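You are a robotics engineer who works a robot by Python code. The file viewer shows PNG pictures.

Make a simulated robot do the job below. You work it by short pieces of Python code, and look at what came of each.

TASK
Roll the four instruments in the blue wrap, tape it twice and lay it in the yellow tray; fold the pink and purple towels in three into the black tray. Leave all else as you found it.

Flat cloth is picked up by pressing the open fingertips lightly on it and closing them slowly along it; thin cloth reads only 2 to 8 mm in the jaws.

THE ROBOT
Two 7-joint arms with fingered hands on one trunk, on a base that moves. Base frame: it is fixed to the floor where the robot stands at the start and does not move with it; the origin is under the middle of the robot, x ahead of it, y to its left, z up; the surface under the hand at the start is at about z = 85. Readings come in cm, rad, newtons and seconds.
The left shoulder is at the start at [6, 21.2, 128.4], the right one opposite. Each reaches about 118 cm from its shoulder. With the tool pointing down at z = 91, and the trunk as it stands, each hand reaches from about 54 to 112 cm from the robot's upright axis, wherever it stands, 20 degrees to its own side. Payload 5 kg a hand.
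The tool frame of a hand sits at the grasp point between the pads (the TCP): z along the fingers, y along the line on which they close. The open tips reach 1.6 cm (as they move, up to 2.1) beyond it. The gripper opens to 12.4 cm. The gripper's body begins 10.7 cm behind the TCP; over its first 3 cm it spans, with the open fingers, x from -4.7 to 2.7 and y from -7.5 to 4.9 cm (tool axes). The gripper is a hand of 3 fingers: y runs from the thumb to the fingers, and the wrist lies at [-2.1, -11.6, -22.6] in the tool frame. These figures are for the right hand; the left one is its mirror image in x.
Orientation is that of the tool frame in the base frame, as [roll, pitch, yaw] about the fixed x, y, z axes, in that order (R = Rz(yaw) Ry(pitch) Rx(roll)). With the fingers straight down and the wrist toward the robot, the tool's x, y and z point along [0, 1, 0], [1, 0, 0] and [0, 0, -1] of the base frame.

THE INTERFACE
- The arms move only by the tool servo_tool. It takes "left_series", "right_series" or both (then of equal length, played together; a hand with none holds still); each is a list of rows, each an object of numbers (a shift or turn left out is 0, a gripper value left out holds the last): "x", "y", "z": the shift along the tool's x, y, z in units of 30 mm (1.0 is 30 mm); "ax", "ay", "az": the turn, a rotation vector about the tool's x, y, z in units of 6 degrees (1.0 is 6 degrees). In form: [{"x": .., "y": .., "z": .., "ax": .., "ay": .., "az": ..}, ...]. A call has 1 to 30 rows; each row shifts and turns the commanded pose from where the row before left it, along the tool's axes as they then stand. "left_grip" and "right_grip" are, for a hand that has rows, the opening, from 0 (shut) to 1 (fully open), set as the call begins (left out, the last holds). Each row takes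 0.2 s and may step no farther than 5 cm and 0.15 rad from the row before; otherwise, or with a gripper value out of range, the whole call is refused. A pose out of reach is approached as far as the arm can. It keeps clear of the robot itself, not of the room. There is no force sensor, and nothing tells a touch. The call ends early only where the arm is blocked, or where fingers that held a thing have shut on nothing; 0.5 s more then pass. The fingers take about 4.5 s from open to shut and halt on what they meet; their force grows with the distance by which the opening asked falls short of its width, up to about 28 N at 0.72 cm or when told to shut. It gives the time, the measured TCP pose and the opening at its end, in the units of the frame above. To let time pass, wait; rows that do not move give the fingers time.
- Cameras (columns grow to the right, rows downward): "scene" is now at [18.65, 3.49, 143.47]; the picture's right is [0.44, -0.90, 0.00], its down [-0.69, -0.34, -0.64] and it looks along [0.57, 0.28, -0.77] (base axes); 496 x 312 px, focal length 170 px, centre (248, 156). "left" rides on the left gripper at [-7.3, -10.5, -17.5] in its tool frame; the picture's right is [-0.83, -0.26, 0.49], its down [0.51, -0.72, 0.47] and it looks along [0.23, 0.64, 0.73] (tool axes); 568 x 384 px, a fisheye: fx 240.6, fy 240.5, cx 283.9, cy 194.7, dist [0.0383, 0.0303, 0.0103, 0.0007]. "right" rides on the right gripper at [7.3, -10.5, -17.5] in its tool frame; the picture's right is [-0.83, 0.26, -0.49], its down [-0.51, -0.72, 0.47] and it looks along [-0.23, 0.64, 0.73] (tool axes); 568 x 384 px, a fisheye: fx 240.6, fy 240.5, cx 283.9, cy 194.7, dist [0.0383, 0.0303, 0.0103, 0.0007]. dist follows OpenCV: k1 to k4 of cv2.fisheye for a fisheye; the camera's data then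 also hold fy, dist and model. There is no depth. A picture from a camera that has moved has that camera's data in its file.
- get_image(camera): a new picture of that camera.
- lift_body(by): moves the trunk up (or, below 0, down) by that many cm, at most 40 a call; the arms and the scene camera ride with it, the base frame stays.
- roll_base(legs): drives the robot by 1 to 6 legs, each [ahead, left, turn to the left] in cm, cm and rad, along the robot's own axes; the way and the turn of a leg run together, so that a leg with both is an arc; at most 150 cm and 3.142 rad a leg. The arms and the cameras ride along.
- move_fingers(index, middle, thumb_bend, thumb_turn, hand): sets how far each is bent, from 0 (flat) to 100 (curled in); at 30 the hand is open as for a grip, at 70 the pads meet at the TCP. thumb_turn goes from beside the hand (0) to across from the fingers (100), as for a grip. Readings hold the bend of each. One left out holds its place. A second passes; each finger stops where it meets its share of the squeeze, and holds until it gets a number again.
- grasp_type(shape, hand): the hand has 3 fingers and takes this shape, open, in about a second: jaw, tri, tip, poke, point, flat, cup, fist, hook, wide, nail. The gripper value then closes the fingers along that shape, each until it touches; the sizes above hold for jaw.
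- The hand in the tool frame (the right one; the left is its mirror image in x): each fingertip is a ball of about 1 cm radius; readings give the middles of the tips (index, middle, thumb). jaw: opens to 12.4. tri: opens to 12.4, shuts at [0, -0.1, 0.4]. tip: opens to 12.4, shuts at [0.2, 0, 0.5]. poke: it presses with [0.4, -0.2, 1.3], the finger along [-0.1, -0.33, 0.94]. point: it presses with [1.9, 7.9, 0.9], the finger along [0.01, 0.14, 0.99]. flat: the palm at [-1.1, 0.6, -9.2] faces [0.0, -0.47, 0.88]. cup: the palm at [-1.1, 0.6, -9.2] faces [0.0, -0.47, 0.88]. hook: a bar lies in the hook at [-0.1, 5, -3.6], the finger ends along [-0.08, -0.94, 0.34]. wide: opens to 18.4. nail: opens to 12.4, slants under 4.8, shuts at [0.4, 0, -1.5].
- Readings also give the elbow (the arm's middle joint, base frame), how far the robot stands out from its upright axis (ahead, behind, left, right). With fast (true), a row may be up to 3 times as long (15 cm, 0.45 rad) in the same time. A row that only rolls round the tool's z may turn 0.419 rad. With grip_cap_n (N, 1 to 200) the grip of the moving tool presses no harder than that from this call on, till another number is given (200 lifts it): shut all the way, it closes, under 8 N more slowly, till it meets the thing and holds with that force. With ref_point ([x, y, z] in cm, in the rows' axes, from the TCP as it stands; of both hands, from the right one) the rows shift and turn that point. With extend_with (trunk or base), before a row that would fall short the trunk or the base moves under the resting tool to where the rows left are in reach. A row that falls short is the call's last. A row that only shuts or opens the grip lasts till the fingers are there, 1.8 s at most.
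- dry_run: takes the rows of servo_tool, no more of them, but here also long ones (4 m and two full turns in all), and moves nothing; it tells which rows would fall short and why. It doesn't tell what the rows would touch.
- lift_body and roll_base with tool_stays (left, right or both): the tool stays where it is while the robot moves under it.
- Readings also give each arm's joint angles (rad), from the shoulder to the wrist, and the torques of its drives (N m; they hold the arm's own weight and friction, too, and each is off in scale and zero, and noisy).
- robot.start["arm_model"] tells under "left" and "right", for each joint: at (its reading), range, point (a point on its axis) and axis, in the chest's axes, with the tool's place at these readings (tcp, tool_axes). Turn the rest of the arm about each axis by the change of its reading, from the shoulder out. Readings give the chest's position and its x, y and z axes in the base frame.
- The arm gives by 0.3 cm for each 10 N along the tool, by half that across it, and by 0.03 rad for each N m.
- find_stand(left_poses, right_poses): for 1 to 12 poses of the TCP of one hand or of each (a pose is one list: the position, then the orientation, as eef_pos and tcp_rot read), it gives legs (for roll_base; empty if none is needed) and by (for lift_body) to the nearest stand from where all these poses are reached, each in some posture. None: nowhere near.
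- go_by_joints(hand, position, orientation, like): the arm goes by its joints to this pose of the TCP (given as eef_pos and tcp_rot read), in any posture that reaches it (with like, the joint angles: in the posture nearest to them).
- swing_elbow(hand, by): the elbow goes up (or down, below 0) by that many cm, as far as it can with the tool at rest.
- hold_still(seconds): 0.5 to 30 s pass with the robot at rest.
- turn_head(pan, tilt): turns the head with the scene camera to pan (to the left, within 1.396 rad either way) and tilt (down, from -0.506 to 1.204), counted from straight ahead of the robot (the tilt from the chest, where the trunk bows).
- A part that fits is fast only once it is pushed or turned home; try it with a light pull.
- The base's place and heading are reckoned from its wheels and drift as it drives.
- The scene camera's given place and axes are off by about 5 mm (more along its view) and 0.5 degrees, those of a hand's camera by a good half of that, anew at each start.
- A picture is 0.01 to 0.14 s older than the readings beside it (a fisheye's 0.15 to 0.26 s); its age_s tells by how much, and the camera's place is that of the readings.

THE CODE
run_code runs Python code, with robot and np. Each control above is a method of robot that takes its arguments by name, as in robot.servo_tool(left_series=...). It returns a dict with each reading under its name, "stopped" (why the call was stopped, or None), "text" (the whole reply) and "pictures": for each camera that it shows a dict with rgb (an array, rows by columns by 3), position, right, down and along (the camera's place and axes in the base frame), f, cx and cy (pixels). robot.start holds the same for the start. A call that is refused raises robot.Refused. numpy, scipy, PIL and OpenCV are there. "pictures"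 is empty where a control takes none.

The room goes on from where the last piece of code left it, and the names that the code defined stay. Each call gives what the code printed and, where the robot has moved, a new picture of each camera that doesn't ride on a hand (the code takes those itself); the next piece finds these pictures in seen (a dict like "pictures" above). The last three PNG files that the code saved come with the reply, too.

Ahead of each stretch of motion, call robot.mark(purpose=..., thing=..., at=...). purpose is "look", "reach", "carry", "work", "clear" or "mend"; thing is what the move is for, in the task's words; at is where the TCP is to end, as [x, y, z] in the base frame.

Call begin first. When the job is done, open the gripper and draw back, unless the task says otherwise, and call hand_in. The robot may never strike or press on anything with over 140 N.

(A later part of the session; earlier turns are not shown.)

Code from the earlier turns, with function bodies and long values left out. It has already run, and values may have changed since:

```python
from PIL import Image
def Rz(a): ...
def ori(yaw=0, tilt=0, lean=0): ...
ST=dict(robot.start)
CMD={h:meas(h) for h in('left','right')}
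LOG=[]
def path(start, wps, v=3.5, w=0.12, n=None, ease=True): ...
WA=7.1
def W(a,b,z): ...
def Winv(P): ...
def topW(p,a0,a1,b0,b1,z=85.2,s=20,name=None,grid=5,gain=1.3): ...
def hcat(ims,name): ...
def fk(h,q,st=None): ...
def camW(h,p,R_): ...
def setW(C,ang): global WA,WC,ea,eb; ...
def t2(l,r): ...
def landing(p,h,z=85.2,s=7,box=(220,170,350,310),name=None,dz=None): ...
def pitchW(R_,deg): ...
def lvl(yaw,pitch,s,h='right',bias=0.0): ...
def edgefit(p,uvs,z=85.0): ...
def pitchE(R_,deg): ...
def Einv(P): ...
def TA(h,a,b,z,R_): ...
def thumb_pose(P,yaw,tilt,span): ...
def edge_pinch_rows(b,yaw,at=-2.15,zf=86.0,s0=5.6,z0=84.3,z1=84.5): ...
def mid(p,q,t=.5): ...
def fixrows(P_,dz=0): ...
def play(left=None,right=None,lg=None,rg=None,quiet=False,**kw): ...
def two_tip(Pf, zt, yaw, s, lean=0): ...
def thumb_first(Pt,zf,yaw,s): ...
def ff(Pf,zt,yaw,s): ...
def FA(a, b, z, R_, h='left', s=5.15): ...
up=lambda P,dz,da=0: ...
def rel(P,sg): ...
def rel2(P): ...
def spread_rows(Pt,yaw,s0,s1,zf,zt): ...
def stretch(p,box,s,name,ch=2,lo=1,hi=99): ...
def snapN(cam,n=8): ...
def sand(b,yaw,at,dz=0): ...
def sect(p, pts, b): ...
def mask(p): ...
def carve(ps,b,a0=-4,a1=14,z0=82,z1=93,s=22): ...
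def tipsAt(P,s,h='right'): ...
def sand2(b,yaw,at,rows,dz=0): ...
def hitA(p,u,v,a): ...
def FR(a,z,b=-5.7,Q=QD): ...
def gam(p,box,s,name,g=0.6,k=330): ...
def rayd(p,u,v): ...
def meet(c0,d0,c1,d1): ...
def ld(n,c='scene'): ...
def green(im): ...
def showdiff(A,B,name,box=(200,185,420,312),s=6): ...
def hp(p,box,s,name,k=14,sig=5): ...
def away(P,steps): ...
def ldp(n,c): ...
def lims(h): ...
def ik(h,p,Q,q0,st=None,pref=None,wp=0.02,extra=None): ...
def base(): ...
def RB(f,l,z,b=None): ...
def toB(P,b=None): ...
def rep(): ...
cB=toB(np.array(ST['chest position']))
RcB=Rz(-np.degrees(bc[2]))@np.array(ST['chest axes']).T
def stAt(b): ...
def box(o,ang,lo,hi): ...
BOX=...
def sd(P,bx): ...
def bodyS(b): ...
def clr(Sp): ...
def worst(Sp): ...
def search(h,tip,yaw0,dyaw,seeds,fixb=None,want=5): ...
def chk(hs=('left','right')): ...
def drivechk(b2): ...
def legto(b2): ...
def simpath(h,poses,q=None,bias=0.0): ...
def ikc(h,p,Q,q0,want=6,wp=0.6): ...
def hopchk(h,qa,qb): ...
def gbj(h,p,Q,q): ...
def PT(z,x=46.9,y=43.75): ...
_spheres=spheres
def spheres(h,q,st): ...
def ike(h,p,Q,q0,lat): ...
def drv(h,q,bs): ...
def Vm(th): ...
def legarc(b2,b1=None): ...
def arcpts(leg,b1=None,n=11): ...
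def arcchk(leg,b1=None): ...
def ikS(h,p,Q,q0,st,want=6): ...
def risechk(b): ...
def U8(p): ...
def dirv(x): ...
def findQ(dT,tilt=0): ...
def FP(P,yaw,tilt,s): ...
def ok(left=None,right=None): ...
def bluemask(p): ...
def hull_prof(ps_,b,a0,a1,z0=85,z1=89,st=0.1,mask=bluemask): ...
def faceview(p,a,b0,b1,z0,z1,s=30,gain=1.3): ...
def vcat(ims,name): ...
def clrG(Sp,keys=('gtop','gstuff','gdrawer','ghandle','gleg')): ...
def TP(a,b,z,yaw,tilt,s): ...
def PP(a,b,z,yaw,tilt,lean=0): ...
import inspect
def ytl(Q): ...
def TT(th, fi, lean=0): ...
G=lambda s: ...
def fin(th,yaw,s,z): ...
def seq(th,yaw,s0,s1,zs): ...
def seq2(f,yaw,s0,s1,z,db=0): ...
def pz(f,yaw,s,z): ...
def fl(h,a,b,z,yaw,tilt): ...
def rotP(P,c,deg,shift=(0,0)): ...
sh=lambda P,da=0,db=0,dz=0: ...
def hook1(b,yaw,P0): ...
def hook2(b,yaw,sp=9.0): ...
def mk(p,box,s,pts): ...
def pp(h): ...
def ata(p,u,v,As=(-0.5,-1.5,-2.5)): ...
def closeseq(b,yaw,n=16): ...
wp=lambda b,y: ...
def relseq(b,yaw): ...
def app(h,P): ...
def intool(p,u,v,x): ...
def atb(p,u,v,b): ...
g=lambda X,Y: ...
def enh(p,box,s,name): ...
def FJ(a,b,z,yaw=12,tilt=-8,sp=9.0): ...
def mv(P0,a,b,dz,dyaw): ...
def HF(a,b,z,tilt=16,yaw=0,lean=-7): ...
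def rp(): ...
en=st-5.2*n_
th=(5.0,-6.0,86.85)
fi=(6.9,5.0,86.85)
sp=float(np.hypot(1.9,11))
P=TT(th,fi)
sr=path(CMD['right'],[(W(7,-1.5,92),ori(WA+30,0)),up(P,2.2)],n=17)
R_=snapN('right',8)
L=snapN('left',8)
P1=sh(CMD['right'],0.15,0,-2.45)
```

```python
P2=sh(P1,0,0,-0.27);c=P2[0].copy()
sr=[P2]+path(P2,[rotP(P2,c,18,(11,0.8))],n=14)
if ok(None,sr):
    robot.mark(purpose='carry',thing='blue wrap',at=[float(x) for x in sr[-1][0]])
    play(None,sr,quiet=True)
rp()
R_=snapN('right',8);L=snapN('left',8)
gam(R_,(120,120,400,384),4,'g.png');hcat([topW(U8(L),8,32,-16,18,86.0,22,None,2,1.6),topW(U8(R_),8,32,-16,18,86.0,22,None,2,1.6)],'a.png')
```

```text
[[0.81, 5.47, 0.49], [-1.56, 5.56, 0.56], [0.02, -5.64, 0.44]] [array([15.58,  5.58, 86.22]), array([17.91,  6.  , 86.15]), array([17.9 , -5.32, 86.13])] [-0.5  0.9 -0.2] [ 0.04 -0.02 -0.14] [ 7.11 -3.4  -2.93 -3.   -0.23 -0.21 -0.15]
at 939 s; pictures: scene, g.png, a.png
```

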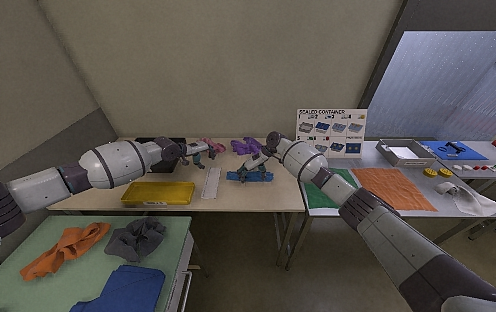

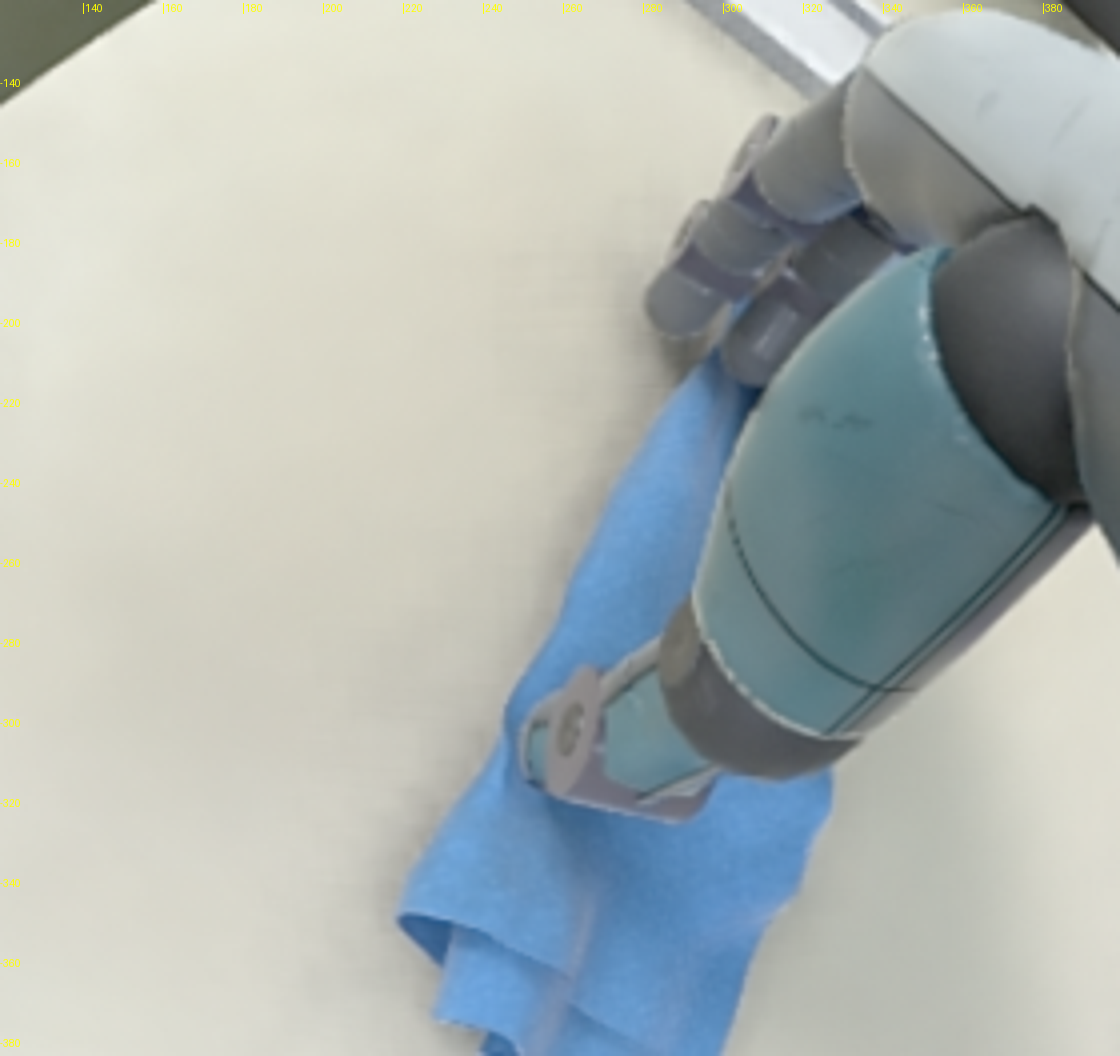

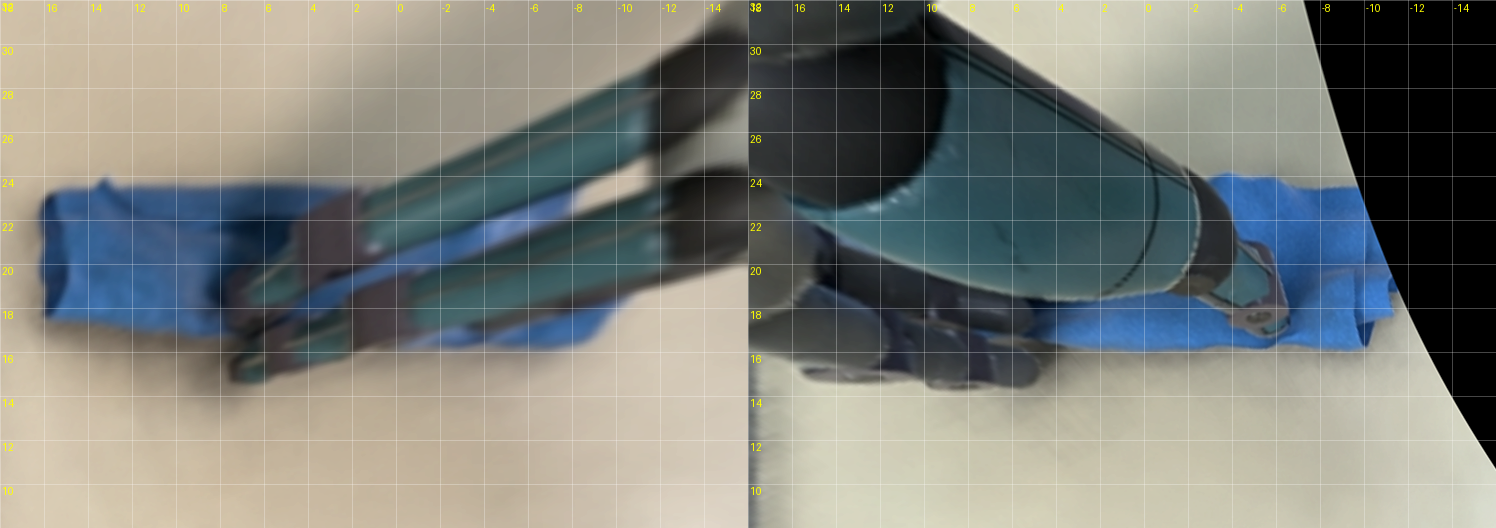

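```python
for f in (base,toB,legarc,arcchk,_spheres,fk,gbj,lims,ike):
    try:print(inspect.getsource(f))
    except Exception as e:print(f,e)
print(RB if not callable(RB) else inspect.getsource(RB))
for k,v in BOX.items():print(k,np.round(v[0],1),round(float(np.degrees(np.arctan2(v[1][1,0],v[1][0,0]))),1),v[2],v[3])
seen_=set()
for l in LOG:
    k=(tuple(np.round(l['robot x, y, heading'],1)),round(l['chest position'][2]/3)*3)
    if k not in seen_: seen_.add(k);print(l['time'],l['robot x, y, heading'],l['chest position'],l['stands out'],round(float(np.degrees(np.arcsin(-l['chest axes'][0][2]))),1))
```

```text
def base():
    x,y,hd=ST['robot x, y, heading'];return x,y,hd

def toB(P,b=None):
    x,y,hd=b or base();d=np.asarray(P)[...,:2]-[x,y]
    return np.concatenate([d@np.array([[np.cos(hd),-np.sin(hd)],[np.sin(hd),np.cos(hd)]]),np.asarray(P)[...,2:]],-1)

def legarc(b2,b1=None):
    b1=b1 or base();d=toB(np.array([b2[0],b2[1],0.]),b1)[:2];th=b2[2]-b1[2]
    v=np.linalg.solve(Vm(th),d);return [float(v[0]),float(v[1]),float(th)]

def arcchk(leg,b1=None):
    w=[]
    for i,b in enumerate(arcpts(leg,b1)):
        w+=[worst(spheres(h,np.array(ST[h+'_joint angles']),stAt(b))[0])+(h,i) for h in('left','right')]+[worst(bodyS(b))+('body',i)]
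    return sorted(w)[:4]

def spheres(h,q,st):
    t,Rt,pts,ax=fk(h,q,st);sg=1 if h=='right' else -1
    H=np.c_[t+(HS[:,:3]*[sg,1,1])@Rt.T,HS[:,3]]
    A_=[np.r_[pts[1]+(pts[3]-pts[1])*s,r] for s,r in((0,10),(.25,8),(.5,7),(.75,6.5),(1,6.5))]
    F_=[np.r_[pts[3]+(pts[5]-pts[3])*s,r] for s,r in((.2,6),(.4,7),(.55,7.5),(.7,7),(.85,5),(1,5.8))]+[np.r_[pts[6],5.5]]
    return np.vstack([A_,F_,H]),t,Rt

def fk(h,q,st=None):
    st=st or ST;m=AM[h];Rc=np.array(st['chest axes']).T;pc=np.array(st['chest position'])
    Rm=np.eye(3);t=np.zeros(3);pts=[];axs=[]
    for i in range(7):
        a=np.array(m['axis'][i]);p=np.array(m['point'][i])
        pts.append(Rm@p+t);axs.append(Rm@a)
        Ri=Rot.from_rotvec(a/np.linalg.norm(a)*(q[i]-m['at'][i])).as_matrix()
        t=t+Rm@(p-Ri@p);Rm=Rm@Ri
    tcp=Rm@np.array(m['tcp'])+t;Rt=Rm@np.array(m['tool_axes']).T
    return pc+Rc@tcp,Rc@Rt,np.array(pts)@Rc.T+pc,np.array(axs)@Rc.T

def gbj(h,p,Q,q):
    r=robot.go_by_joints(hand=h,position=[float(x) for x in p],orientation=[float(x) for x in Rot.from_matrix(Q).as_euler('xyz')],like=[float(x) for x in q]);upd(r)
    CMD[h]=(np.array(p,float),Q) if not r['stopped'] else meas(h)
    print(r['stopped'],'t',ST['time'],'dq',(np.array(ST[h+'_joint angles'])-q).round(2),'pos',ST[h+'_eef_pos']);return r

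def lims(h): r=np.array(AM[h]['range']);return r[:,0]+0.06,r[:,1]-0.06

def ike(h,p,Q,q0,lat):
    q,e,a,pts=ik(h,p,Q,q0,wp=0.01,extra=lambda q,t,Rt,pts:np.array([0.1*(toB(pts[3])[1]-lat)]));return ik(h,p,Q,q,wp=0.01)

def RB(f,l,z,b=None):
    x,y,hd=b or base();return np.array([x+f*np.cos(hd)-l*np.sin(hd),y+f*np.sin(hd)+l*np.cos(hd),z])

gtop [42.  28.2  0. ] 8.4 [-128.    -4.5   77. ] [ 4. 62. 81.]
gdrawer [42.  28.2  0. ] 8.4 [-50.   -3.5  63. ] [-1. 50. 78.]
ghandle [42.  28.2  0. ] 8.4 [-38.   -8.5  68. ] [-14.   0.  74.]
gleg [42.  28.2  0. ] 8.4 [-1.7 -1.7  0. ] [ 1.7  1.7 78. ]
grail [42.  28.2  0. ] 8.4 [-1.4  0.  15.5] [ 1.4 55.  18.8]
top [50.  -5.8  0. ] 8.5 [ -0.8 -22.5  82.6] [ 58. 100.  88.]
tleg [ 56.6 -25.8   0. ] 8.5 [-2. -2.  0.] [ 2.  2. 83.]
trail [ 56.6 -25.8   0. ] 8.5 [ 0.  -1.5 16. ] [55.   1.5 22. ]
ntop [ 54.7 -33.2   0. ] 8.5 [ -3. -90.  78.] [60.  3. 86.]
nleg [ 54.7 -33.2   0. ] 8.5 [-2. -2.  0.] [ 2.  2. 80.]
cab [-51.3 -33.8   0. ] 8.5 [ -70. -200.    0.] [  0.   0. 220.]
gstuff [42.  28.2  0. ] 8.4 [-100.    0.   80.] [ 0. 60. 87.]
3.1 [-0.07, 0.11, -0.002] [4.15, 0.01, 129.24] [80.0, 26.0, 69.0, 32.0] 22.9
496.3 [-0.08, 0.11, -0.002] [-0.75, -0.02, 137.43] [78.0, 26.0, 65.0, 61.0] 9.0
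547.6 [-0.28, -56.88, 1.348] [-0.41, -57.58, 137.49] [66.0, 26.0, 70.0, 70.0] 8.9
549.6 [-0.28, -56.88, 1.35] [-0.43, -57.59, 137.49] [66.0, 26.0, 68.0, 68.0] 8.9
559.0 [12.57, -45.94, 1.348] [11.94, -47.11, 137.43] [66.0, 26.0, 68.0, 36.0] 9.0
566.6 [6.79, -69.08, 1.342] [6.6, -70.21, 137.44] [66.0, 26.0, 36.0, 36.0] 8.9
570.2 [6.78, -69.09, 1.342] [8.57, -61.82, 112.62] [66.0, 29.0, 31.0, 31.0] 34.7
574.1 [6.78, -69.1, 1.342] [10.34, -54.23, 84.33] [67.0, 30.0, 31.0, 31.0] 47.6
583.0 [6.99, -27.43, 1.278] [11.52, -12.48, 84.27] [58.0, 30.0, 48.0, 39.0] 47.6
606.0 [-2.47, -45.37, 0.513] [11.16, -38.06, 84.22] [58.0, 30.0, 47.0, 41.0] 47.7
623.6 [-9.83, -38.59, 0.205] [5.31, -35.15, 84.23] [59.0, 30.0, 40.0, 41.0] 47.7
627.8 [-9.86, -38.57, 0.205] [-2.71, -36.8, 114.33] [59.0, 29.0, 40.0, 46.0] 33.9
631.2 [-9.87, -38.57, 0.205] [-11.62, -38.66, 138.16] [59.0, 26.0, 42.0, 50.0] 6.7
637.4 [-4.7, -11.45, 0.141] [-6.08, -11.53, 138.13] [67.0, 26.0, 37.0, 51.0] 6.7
at 939 s; pictures: none, as the robot has not moved
```

```python
b2=(13,-8,0.35);leg=legarc(b2);print(leg)
st2=stAt(b2)
def tryik(h,p,Q,st,q0s=None):
    best=None
    for q0 in q0s or [ST[h+'_joint angles'],[0.8,0.6,-0.9,1.5,0.4,-1.2,0.7],[1.1,0.8,-1.4,1.2,0.5,-0.8,1.0]]:
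        q,e,a,pts=ik(h,np.array(p,float),Q,np.array(q0),st=st,wp=0.02)
        if best is None or e+a*20<best[1]+best[2]*20-0.01:best=(q,e,a,pts)
    return np.round(best[0],2),round(best[1],2),round(best[2],3),np.round(best[3][3])
for n,h,p,Q in[('tape fwd','left',(58,85,97),ori(8,75)),('tape 45','left',(58,85,97),ori(35,45)),('tape down','left',(58,85,97),ori(40,0)),('roll L','left',W(20,5,88),ori(WA,0)),('roll L t50','left',W(20,5,88),ori(WA,50)),('roll R','right',W(20,-5,88),ori(WA,0)),
   ('ytray R','right',(52,38,87),ori(WA,0)),('ytray L','left',(52,50,87),ori(WA,0)),('btray L','left',(78,72,87),ori(20,10)),('btray R','right',(80,52,87),ori(20,10)),('pink','left',(98,40,87),ori(10,0)),('purple','right',(105,0,87),ori(10,0))]:
    print(n,tryik(h,p,Q,st2))
print([worst(bodyS(b)) for b in arcpts(leg,None)][::3])
```

```text
[18.02356892466737, -0.9837367125207703, 0.209]
tape fwd (array([ 1.71,  1.91, -0.94,  1.65,  1.06,  0.59,  0.8 ]), np.float64(0.0), 0.0, array([-3., 58., 93.]))
tape 45 (array([ 1.99,  1.82, -0.78,  1.84,  1.13, -0.6 ,  0.61]), np.float64(0.0), 0.0, array([-2., 59., 89.]))
tape down (array([ 0.83,  2.21,  0.01,  1.35,  2.08, -1.07,  0.19]), np.float64(0.0), 0.0, array([ 12.,  55., 111.]))
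roll L (array([ 2.79,  0.38, -1.22,  2.18,  1.5 , -1.78,  1.58]), np.float64(0.0), 0.0, array([ 56.,  45., 101.]))
roll L t50 (array([ 2.91,  0.26, -1.47,  2.45,  0.76, -1.95,  1.85]), np.float64(4.0), 0.122, array([ 57.,  40., 106.]))
roll R (array([ 2.8 ,  1.05, -1.12,  2.44,  1.66, -1.95,  1.54]), np.float64(0.0), 0.0, array([ 72., -52.,  94.]))
ytray R (array([ 2.91, -0.13, -1.33,  1.82,  1.56, -1.95,  2.11]), np.float64(0.36), 0.028, array([ 71.,   1., 106.]))
ytray L (array([ 2.01,  1.65, -0.48,  2.24,  1.77, -1.5 ,  0.45]), np.float64(0.0), 0.0, array([ 4., 62., 87.]))
btray L (array([ 2.31,  1.19, -0.9 ,  1.57,  1.27, -1.37,  0.3 ]), np.float64(0.0), 0.0, array([26., 65., 83.]))
btray R (array([ 2.3 , -0.33, -0.85,  1.3 ,  0.31, -1.95,  0.98]), np.float64(0.0), 0.0, array([72., 10., 80.]))
pink (array([ 2.53,  0.64, -1.18,  1.45,  1.24, -1.52,  0.58]), np.float64(0.0), 0.0, array([50., 55., 89.]))
purple (array([ 2.24,  0.65, -0.72,  1.69,  0.88, -1.95,  0.78]), np.float64(0.0), 0.0, array([ 82., -34.,  79.]))
[(-4.7, 'gtop', 2), (-5.5, 'gtop', 2), (-6.6, 'gtop', 2), (-7.7, 'gtop', 2)]
at 939 s; pictures: none, as the robot has not moved
```

```python
def setchest():
    global cB,RcB
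    cB=toB(np.array(ST['chest position']));RcB=Rz(-np.degrees(base()[2]))@np.array(ST['chest axes']).T
setchest();print(cB)
for b2 in[(13,-8,0.35)]:
  st2=stAt(b2)
  for n,h,p,Q in[('tape fwd','left',(58,85,97),ori(8,75)),('tape 45','left',(58,85,97),ori(35,45)),('tape down','left',(58,85,97),ori(40,0)),('roll L','left',W(20,5,88),ori(WA,0)),('roll L t50','left',W(20,5,88),ori(WA,50)),('roll R','right',W(20,-5,88),ori(WA,0)),
   ('ytray R','right',(52,38,87),ori(WA,0)),('ytray L','left',(52,50,87),ori(WA,0)),('btray L','left',(78,72,87),ori(20,10)),('btray R','right',(80,52,87),ori(20,10)),('pink','left',(98,40,87),ori(10,0)),('purple','right',(105,0,87),ori(10,0))]:
    print(n,tryik(h,p,Q,st2))
# picture of own body from a hand camera, if any
print(ST['stands out'])
p=robot.start['pictures']['right'];Image.fromarray(np.clip(p['rgb']*1.5,0,255).astype(np.uint8)).resize((1136,768),Image.BICUBIC).save('a.png')
S=snapN('scene',6);Image.fromarray(np.clip(S['rgb']*1.5,0,255).astype(np.uint8)).resize((1488,936),Image.BICUBIC).save('s.png')
```

```text
[ -1.38042158   0.16563895 138.11      ]
tape fwd (array([ 0.86,  1.02, -1.38,  0.67,  1.09,  1.21,  0.56]), np.float64(0.0), 0.0, array([ 11.,  56., 118.]))
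tape 45 (array([ 0.23,  0.76,  0.15,  1.38,  0.65, -0.21,  0.08]), np.float64(0.0), 0.0, array([  2.,  46., 104.]))
tape down (array([ 1.29,  1.19, -1.4 ,  1.16,  1.24, -0.73,  0.46]), np.float64(0.0), 0.0, array([ 10.,  59., 130.]))
roll L (array([ 1.  ,  0.4 , -1.4 ,  1.88,  0.34, -1.4 ,  1.21]), np.float64(0.0), 0.0, array([ 34.,  39., 110.]))
roll L t50 (array([ 0.63,  0.46, -1.42,  1.87,  2.17,  1.15, -1.53]), np.float64(0.0), 0.0, array([21., 37., 99.]))
roll R (array([ 0.12,  0.04, -0.05,  2.14, -0.12, -1.51,  0.25]), np.float64(0.0), 0.0, array([ 25., -28.,  90.]))
ytray R (array([ 0.58, -0.2 , -1.06,  1.55, -0.32, -1.75,  1.21]), np.float64(0.0), 0.0, array([37., -8., 97.]))
ytray L (array([ 0.99,  1.33, -1.41,  1.92,  0.76, -0.6 ,  0.75]), np.float64(0.0), 0.0, array([  1.,  59., 129.]))
btray L (array([ 1.2 ,  0.83, -1.39,  0.91,  1.29, -0.42,  0.17]), np.float64(0.0), 0.0, array([ 24.,  54., 122.]))
btray R (array([ 1.26, -0.34, -1.57,  0.56,  0.4 , -0.94,  1.33]), np.float64(0.22), 0.007, array([ 52.,   5., 120.]))
pink (array([ 1.34,  0.3 , -1.47,  0.66,  1.18, -0.67,  0.31]), np.float64(0.0), 0.0, array([ 44.,  37., 122.]))
purple (array([ 0.89,  0.35, -0.55,  1.12,  0.3 , -1.12,  0.54]), np.float64(0.0), 0.0, array([ 58., -29., 107.]))
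[85.0, 26.0, 65.0, 44.0]
at 939 s; pictures: a.png, s.png
```

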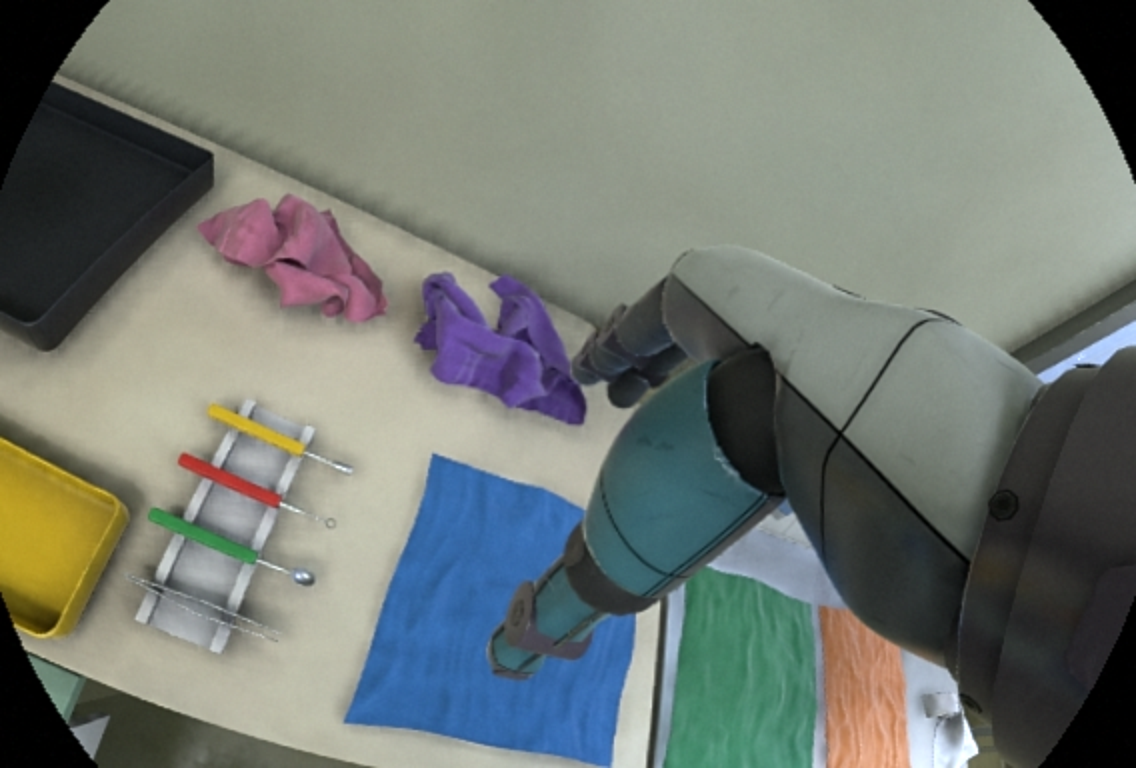

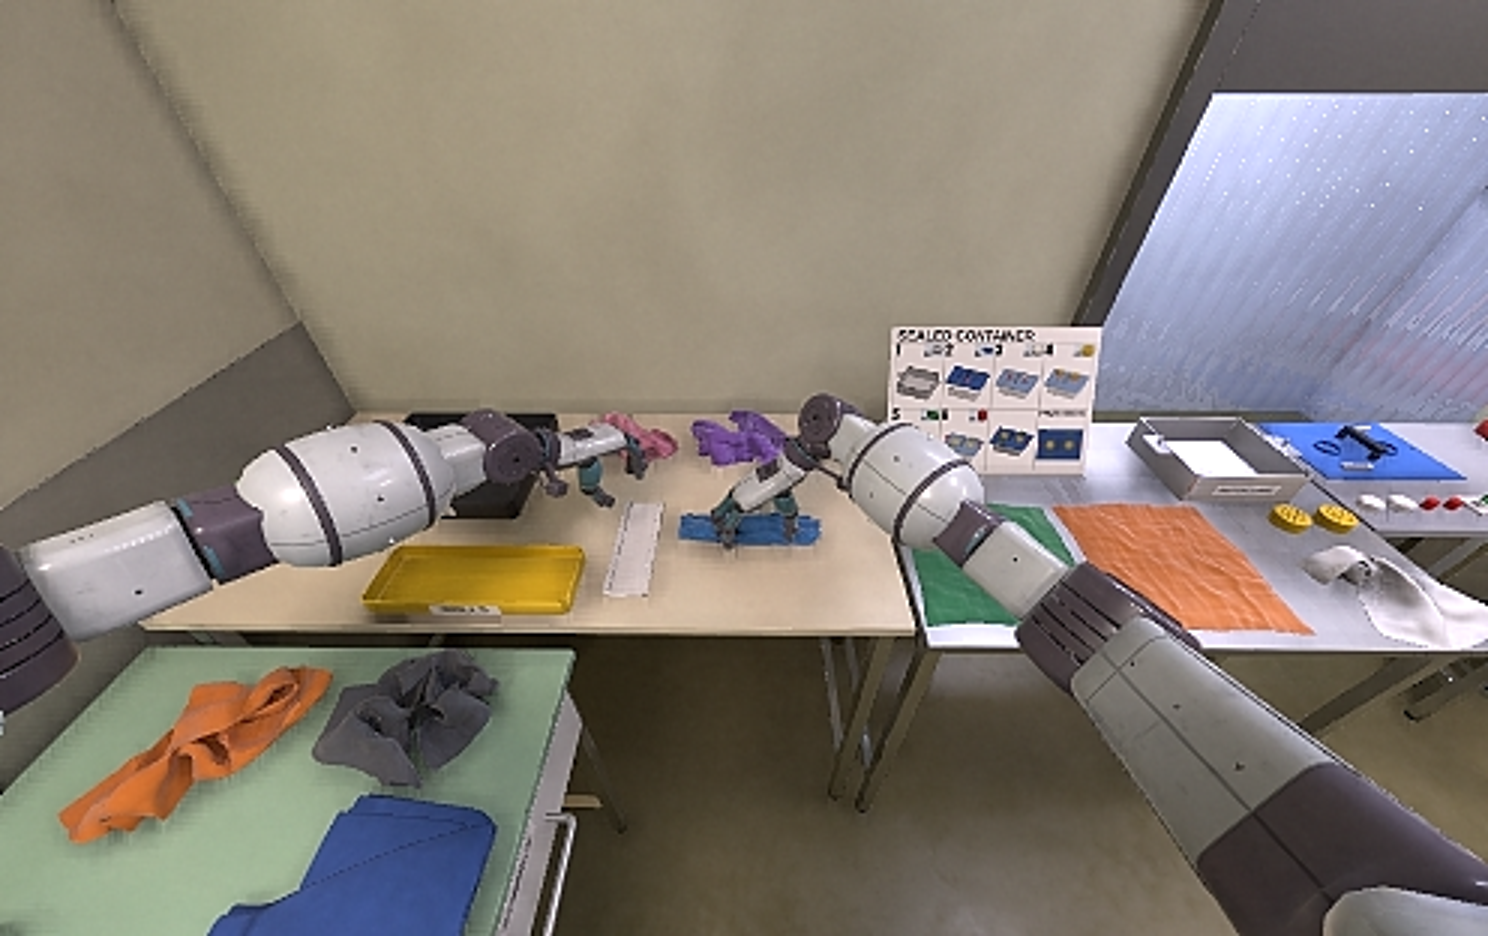

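```python
b2=(13,-8,0.35);b1=base()
def pre(P):  # pose now that becomes P after the drive
    l=toB(P[0],b2);return (RB(l[0],l[1],l[2],b1),Rz(np.degrees(b1[2]-b2[2]))@P[1])
PRt=(W(16,-15,96),ori(WA+25,5));Pp=pre(PRt);print(np.round(Winv(Pp[0]),1),ytl(Pp[1]))
sr=path(CMD['right'],[up(CMD['right'],3.5),(W(11,-10,95),ori(WA+55,2)),Pp],n=16)
PLt=(np.array([56,52,106.]),ori(25,25));Pl=pre(PLt);print(np.round(Winv(Pl[0]),1),ytl(Pl[1]))
sl=path(CMD['left'],[Pl],n=16)
if ok(sl,sr):
    robot.mark(purpose='reach',thing='tape',at=[56,52,106])
    play(sl,sr,G(8),G(7),quiet=True)
    chk();setchest()
    leg=legarc(b2);print(leg,[w for w in [min(worst(spheres(h,np.array(ST[h+'_joint angles']),stAt(b))[0]) for b in arcpts(leg)) for h in('left','right')]])
```

```text
[ -6.9 -26.9  96. ] (np.float64(13.0), np.float64(5.0), np.float64(0.0))
[  4.4  44.2 106. ] (np.float64(5.4), np.float64(25.0), np.float64(0.0))
STOPPED stopped in row 5 (right hand): the held thing left the tool; the commanded pose is now the measured one
left t 940.9 pos [65.56 25.48 97.21] err [ 15.74 -12.87  -8.79] rot err [  1.2   7.7 -31.4] w 5.82 tips [[-0.89, 3.81, 0.6], [1.61, 3.91, 0.49], [-0.03, -4.14, 0.33]] 
   q [1.117, 1.042, -1.295, 1.742, 0.852, -0.494, 0.476] tau [32.88, 14.08, 18.94, 3.87, -0.14, 1.27, 0.27] elbow [10.3, 52.29, 123.99] bend [51.0, 51.0, 52.0, 100.0]
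right t 940.9 pos [67.57 -5.44 92.54] err [19.57 28.15 -3.46] rot err [-3.3  2.2 69.7] w 4.78 tips [[0.9, 3.36, 0.46], [-1.39, 3.33, 0.49], [0.06, -3.47, 0.4]] 
   q [0.97, 0.468, -0.862, 1.375, 1.375, -1.255, -0.855] tau [45.49, 3.62, 15.68, 14.79, 1.61, 0.45, 0.3] elbow [36.0, -46.12, 110.7] bend [54.0, 54.0, 55.0, 100.0]
left clear (9.1, 'top', 12) elbow [ 10.  52. 124.] q [1.117, 1.042, -1.295, 1.742, 0.852, -0.494, 0.476]
right clear (4.5, 'top', 12) elbow [ 36. -46. 111.] q [0.97, 0.468, -0.862, 1.375, 1.375, -1.255, -0.855]
[18.01141624547205, -0.9910197062614978, 0.209] [(9.1, 'top', 12), (4.5, 'top', 12)]
at 941 s; pictures: scene
```

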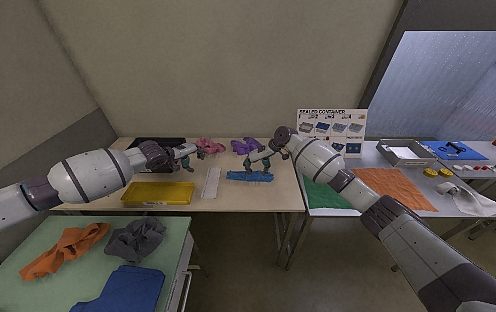

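```python
R_=snapN('right',8);L=snapN('left',8)
gam(R_,(120,100,420,384),4,'g.png');hcat([topW(U8(L),8,32,-16,18,86.0,22,None,2,1.6),topW(U8(R_),8,32,-16,18,86.0,22,None,2,1.6)],'a.png')
```

```text
at 941 s; pictures: g.png, a.png
```

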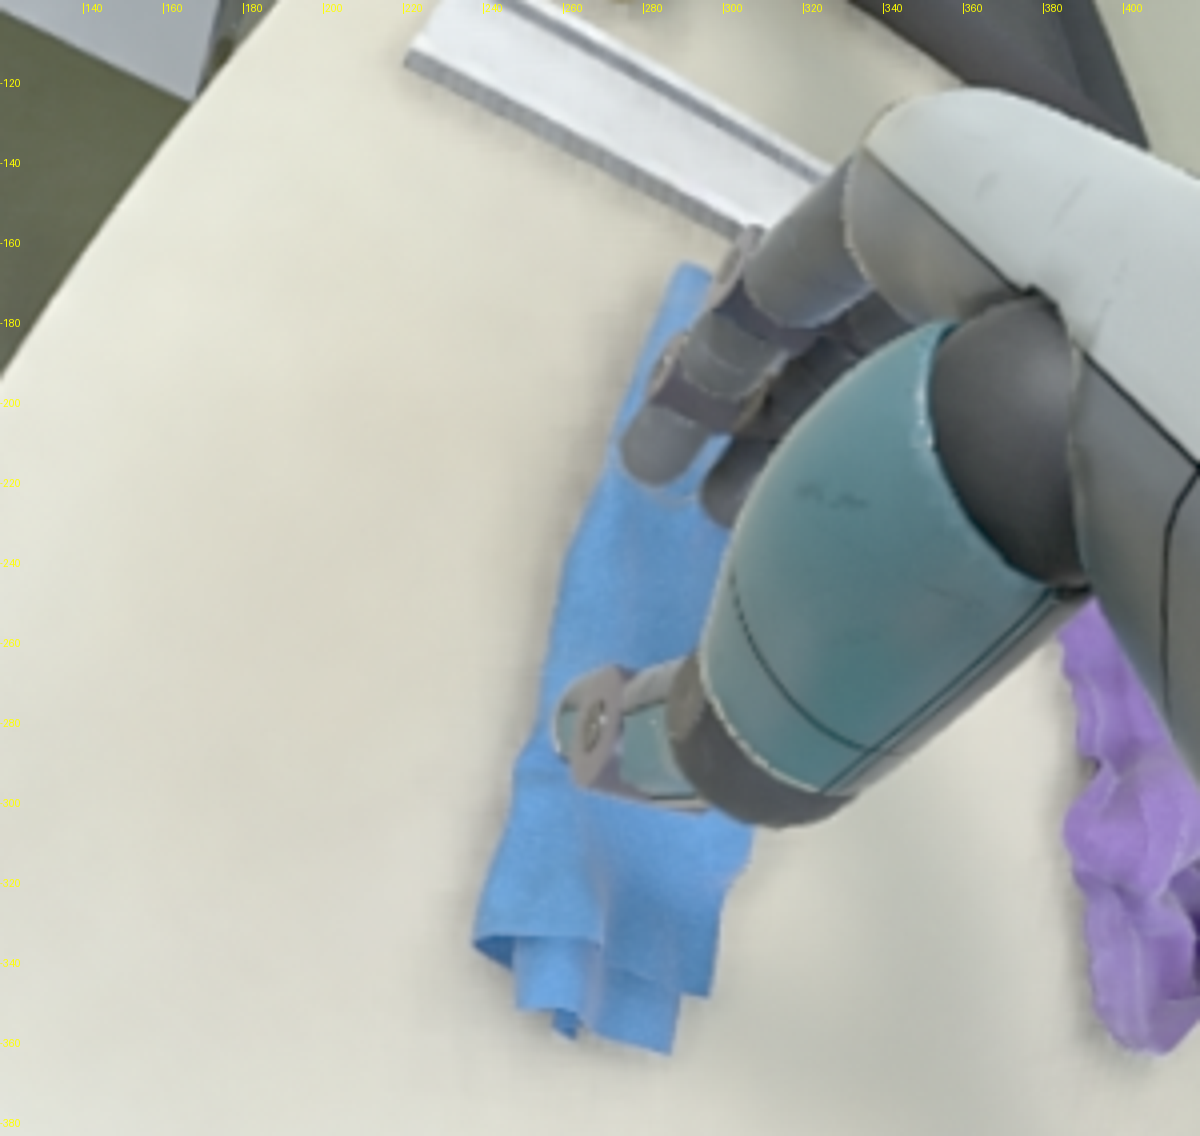

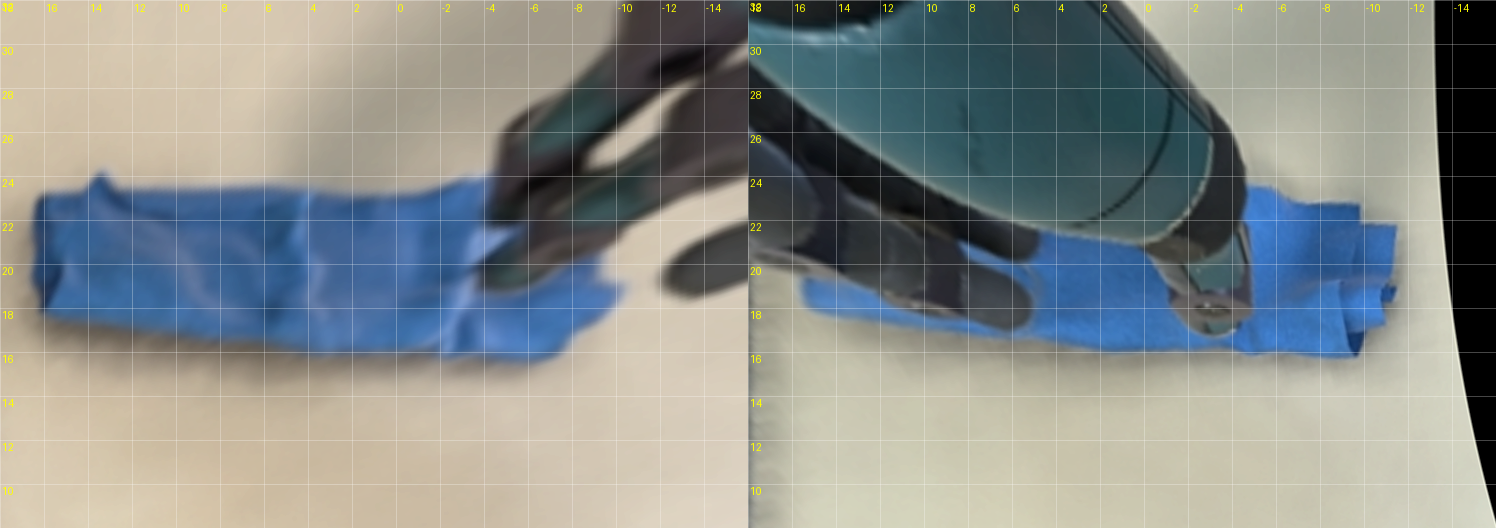

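```python
import inspect
import dis
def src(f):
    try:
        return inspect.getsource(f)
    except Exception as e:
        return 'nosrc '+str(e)
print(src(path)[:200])
pS=snapN('scene',6)
print(type(pS), pS.keys() if isinstance(pS,dict) else None)
from PIL import Image
im=U8(pS)
print(type(im))
print(Pp,Pl)
print(CMD)
print({k:ST[k] for k in ST if k not in ('text','pictures')})
```

```text
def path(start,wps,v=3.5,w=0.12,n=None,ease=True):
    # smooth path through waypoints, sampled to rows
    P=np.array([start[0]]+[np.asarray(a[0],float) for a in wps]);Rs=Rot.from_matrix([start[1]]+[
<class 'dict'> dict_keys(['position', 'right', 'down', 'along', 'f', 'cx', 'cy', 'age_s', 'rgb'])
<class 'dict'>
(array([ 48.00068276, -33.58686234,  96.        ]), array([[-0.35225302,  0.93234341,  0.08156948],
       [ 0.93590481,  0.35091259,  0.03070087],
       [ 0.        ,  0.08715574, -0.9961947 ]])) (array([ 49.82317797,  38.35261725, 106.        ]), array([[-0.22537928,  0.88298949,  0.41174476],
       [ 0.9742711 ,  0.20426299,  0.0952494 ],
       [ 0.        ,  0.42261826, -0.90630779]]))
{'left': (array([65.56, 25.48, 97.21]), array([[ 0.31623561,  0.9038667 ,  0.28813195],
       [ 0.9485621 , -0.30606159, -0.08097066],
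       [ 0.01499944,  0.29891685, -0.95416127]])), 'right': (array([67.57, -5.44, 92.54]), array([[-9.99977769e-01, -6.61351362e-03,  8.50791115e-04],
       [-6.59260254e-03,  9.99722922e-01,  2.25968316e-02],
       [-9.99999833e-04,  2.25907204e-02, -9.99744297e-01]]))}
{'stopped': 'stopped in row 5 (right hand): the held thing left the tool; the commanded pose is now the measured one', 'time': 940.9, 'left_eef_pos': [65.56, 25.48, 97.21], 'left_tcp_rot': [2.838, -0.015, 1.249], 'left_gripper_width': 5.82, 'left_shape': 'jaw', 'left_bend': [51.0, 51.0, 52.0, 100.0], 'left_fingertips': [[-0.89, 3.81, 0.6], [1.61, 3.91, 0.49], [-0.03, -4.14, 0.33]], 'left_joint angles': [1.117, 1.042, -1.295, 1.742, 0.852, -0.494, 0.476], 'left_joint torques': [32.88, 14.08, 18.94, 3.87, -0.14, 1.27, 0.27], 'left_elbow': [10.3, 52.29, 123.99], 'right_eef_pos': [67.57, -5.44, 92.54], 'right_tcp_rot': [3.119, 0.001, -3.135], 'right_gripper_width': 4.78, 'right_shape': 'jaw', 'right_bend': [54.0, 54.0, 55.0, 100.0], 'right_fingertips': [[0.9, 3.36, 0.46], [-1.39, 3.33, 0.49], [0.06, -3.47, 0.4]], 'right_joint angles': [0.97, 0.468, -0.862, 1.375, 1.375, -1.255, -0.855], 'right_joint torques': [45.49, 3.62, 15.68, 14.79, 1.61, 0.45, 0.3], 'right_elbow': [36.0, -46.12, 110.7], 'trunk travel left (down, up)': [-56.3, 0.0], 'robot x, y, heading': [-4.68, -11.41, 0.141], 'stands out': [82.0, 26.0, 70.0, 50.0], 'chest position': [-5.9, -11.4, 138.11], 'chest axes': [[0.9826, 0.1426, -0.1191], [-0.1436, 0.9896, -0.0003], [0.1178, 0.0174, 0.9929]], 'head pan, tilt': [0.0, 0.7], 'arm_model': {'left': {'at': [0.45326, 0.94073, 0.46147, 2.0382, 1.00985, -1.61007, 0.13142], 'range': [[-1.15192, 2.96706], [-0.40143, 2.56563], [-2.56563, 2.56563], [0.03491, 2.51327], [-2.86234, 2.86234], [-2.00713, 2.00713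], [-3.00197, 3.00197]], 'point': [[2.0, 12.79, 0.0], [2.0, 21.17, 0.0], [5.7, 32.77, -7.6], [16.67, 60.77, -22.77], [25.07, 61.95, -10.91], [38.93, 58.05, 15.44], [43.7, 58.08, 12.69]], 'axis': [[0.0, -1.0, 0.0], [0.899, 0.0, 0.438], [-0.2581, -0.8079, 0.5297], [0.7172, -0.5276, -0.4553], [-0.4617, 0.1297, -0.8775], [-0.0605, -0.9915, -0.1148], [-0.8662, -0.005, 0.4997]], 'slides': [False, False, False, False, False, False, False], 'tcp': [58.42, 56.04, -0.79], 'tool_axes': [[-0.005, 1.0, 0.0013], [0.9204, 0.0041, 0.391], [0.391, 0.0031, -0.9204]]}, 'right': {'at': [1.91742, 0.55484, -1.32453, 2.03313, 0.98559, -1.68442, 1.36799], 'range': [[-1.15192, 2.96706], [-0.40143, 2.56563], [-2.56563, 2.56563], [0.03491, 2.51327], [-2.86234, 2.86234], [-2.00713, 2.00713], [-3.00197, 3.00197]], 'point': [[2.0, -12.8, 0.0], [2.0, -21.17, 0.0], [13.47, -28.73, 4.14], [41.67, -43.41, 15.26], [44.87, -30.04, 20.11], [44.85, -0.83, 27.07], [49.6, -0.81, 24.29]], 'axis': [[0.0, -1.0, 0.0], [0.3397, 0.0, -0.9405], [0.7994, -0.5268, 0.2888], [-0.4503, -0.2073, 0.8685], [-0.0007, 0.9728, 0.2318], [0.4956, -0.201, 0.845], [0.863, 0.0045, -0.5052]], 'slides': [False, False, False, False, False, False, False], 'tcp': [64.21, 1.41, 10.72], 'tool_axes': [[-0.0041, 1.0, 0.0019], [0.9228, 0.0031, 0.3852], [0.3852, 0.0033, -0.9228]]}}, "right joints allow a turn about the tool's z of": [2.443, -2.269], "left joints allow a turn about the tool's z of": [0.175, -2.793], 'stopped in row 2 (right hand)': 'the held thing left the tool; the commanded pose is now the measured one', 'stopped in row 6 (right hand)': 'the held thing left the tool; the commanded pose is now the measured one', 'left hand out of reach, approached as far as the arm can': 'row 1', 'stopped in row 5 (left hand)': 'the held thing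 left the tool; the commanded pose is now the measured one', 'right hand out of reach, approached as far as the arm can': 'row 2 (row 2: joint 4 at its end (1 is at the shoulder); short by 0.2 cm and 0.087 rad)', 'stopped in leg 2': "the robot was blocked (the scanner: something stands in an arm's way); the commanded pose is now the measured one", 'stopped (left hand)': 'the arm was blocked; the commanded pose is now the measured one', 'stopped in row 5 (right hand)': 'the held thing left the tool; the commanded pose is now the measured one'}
at 941 s; pictures: none, as the robot has not moved
```

```python
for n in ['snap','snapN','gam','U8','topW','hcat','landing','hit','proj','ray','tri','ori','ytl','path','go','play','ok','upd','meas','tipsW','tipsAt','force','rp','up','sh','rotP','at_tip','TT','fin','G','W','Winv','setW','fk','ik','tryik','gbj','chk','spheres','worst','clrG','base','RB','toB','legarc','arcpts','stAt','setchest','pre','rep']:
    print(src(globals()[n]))
Image.fromarray(im['rgb']).resize((1488,936),Image.BICUBIC).save('s0.png')
```

```text
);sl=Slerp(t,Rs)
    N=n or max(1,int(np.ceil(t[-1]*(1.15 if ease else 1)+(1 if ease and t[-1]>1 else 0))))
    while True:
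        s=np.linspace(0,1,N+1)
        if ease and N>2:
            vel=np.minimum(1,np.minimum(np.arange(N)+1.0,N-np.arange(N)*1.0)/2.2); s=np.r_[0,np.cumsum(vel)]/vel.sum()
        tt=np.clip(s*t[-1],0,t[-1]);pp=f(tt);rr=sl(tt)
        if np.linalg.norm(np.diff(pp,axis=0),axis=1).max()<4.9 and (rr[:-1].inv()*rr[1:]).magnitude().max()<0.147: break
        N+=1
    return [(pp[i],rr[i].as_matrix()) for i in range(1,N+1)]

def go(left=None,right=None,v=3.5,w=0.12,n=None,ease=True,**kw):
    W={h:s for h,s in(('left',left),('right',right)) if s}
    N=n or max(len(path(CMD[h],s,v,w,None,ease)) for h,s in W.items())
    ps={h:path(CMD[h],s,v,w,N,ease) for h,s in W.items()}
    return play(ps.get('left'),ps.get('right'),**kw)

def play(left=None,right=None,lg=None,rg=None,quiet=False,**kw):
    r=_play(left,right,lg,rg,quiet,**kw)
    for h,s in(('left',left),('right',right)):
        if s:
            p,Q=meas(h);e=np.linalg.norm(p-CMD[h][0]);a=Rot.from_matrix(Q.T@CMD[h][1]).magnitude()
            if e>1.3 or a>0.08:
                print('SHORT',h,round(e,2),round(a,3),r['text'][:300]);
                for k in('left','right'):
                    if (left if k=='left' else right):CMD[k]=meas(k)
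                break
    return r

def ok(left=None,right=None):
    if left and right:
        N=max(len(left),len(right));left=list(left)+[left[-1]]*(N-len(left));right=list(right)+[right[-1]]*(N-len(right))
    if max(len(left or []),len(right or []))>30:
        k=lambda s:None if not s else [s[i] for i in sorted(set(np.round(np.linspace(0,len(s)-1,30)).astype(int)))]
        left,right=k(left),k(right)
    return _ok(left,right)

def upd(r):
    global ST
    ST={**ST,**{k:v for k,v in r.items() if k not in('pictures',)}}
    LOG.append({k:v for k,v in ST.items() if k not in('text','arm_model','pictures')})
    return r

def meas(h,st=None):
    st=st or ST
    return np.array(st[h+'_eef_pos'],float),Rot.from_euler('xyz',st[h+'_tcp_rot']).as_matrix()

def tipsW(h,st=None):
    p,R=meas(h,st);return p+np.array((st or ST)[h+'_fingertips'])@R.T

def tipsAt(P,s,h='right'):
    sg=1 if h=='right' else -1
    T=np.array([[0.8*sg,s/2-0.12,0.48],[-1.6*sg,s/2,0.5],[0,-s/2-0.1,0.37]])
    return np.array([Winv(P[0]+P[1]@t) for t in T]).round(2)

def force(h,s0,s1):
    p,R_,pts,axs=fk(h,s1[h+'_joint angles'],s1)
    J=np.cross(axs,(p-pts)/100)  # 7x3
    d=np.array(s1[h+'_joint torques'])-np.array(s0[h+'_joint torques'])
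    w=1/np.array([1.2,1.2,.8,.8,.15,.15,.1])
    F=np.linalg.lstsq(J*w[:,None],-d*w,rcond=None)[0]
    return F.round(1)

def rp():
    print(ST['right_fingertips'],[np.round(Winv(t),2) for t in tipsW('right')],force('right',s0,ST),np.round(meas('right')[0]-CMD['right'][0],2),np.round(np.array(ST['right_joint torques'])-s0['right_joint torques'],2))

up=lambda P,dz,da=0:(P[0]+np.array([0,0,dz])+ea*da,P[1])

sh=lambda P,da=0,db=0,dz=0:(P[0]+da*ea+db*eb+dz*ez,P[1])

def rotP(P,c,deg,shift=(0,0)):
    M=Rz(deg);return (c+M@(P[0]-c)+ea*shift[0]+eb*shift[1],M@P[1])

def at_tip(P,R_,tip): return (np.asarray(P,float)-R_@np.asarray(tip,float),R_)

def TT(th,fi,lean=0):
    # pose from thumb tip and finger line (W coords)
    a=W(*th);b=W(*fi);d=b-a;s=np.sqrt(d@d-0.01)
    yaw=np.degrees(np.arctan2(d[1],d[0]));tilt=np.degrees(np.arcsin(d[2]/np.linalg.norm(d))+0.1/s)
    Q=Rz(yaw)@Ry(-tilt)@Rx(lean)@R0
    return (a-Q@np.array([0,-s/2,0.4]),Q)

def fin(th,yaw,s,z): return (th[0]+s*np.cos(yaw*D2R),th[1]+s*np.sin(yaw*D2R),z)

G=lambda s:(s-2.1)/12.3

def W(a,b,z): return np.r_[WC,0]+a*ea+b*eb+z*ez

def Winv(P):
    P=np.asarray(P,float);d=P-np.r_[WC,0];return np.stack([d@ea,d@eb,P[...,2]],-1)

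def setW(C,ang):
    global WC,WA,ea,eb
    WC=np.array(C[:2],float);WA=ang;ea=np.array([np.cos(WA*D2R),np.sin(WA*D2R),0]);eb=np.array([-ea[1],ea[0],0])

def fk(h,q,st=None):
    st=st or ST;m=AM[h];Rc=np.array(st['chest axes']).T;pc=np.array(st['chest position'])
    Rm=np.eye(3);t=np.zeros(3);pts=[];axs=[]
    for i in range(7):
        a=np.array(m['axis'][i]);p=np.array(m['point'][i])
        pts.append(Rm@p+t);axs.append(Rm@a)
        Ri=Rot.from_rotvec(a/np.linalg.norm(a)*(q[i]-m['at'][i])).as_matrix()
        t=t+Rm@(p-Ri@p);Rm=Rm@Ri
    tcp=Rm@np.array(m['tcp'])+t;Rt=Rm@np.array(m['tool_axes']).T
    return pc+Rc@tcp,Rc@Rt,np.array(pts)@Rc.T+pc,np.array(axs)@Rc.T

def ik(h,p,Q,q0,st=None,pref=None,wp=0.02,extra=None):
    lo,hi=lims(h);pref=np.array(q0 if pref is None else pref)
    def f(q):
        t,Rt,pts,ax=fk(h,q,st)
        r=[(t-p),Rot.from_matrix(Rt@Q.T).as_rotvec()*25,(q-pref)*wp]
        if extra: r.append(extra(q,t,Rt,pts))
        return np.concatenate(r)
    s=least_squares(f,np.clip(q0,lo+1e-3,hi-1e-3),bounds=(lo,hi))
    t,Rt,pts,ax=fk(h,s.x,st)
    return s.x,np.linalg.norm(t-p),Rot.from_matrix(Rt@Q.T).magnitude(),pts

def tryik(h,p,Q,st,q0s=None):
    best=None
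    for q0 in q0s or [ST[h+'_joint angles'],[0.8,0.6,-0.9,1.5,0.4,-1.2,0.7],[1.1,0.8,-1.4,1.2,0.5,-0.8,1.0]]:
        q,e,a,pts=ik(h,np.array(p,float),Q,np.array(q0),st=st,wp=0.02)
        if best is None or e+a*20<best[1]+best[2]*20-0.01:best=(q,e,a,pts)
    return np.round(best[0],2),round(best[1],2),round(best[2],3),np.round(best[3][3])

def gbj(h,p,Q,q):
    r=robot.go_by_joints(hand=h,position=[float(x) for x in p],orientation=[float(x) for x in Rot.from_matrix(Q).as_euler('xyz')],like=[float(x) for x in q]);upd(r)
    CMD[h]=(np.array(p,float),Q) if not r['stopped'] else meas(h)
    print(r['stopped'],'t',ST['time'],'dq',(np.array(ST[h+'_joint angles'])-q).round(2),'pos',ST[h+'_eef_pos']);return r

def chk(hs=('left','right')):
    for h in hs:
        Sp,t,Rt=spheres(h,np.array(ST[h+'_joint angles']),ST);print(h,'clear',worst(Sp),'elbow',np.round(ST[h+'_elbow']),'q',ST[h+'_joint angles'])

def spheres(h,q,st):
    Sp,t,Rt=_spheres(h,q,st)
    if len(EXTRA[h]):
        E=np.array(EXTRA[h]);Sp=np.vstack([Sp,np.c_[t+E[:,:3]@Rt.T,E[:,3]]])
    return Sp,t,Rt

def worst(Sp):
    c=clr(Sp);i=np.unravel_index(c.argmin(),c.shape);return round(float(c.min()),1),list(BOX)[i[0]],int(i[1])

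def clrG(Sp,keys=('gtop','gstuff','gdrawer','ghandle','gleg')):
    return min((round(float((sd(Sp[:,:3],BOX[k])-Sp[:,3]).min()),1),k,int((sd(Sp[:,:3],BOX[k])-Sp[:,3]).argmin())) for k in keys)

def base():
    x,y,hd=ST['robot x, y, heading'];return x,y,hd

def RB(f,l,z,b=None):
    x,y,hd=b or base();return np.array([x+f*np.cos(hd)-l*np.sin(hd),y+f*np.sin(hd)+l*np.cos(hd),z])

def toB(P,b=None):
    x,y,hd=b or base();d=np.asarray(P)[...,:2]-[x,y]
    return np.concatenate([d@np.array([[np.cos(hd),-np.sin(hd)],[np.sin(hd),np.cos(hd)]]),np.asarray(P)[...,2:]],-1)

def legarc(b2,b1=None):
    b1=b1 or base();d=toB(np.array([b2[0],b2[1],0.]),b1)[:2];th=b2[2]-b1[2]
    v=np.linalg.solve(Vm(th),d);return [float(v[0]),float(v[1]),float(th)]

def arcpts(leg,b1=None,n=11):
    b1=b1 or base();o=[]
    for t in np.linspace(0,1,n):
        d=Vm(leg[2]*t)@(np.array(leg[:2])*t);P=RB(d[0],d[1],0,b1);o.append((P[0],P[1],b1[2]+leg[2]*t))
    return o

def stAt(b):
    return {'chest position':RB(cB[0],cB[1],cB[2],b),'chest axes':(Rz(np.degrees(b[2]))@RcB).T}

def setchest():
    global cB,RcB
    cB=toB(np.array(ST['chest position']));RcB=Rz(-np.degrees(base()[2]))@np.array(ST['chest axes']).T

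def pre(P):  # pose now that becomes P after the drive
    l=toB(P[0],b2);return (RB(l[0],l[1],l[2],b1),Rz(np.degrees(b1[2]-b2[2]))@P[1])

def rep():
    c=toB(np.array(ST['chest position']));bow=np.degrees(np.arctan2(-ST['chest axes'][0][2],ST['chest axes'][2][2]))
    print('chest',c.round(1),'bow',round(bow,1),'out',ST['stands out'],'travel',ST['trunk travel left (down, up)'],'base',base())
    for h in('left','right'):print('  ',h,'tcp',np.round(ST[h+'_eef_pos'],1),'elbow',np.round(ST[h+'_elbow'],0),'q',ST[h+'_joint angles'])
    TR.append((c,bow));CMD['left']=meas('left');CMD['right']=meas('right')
at 941 s; pictures: s0.png
```

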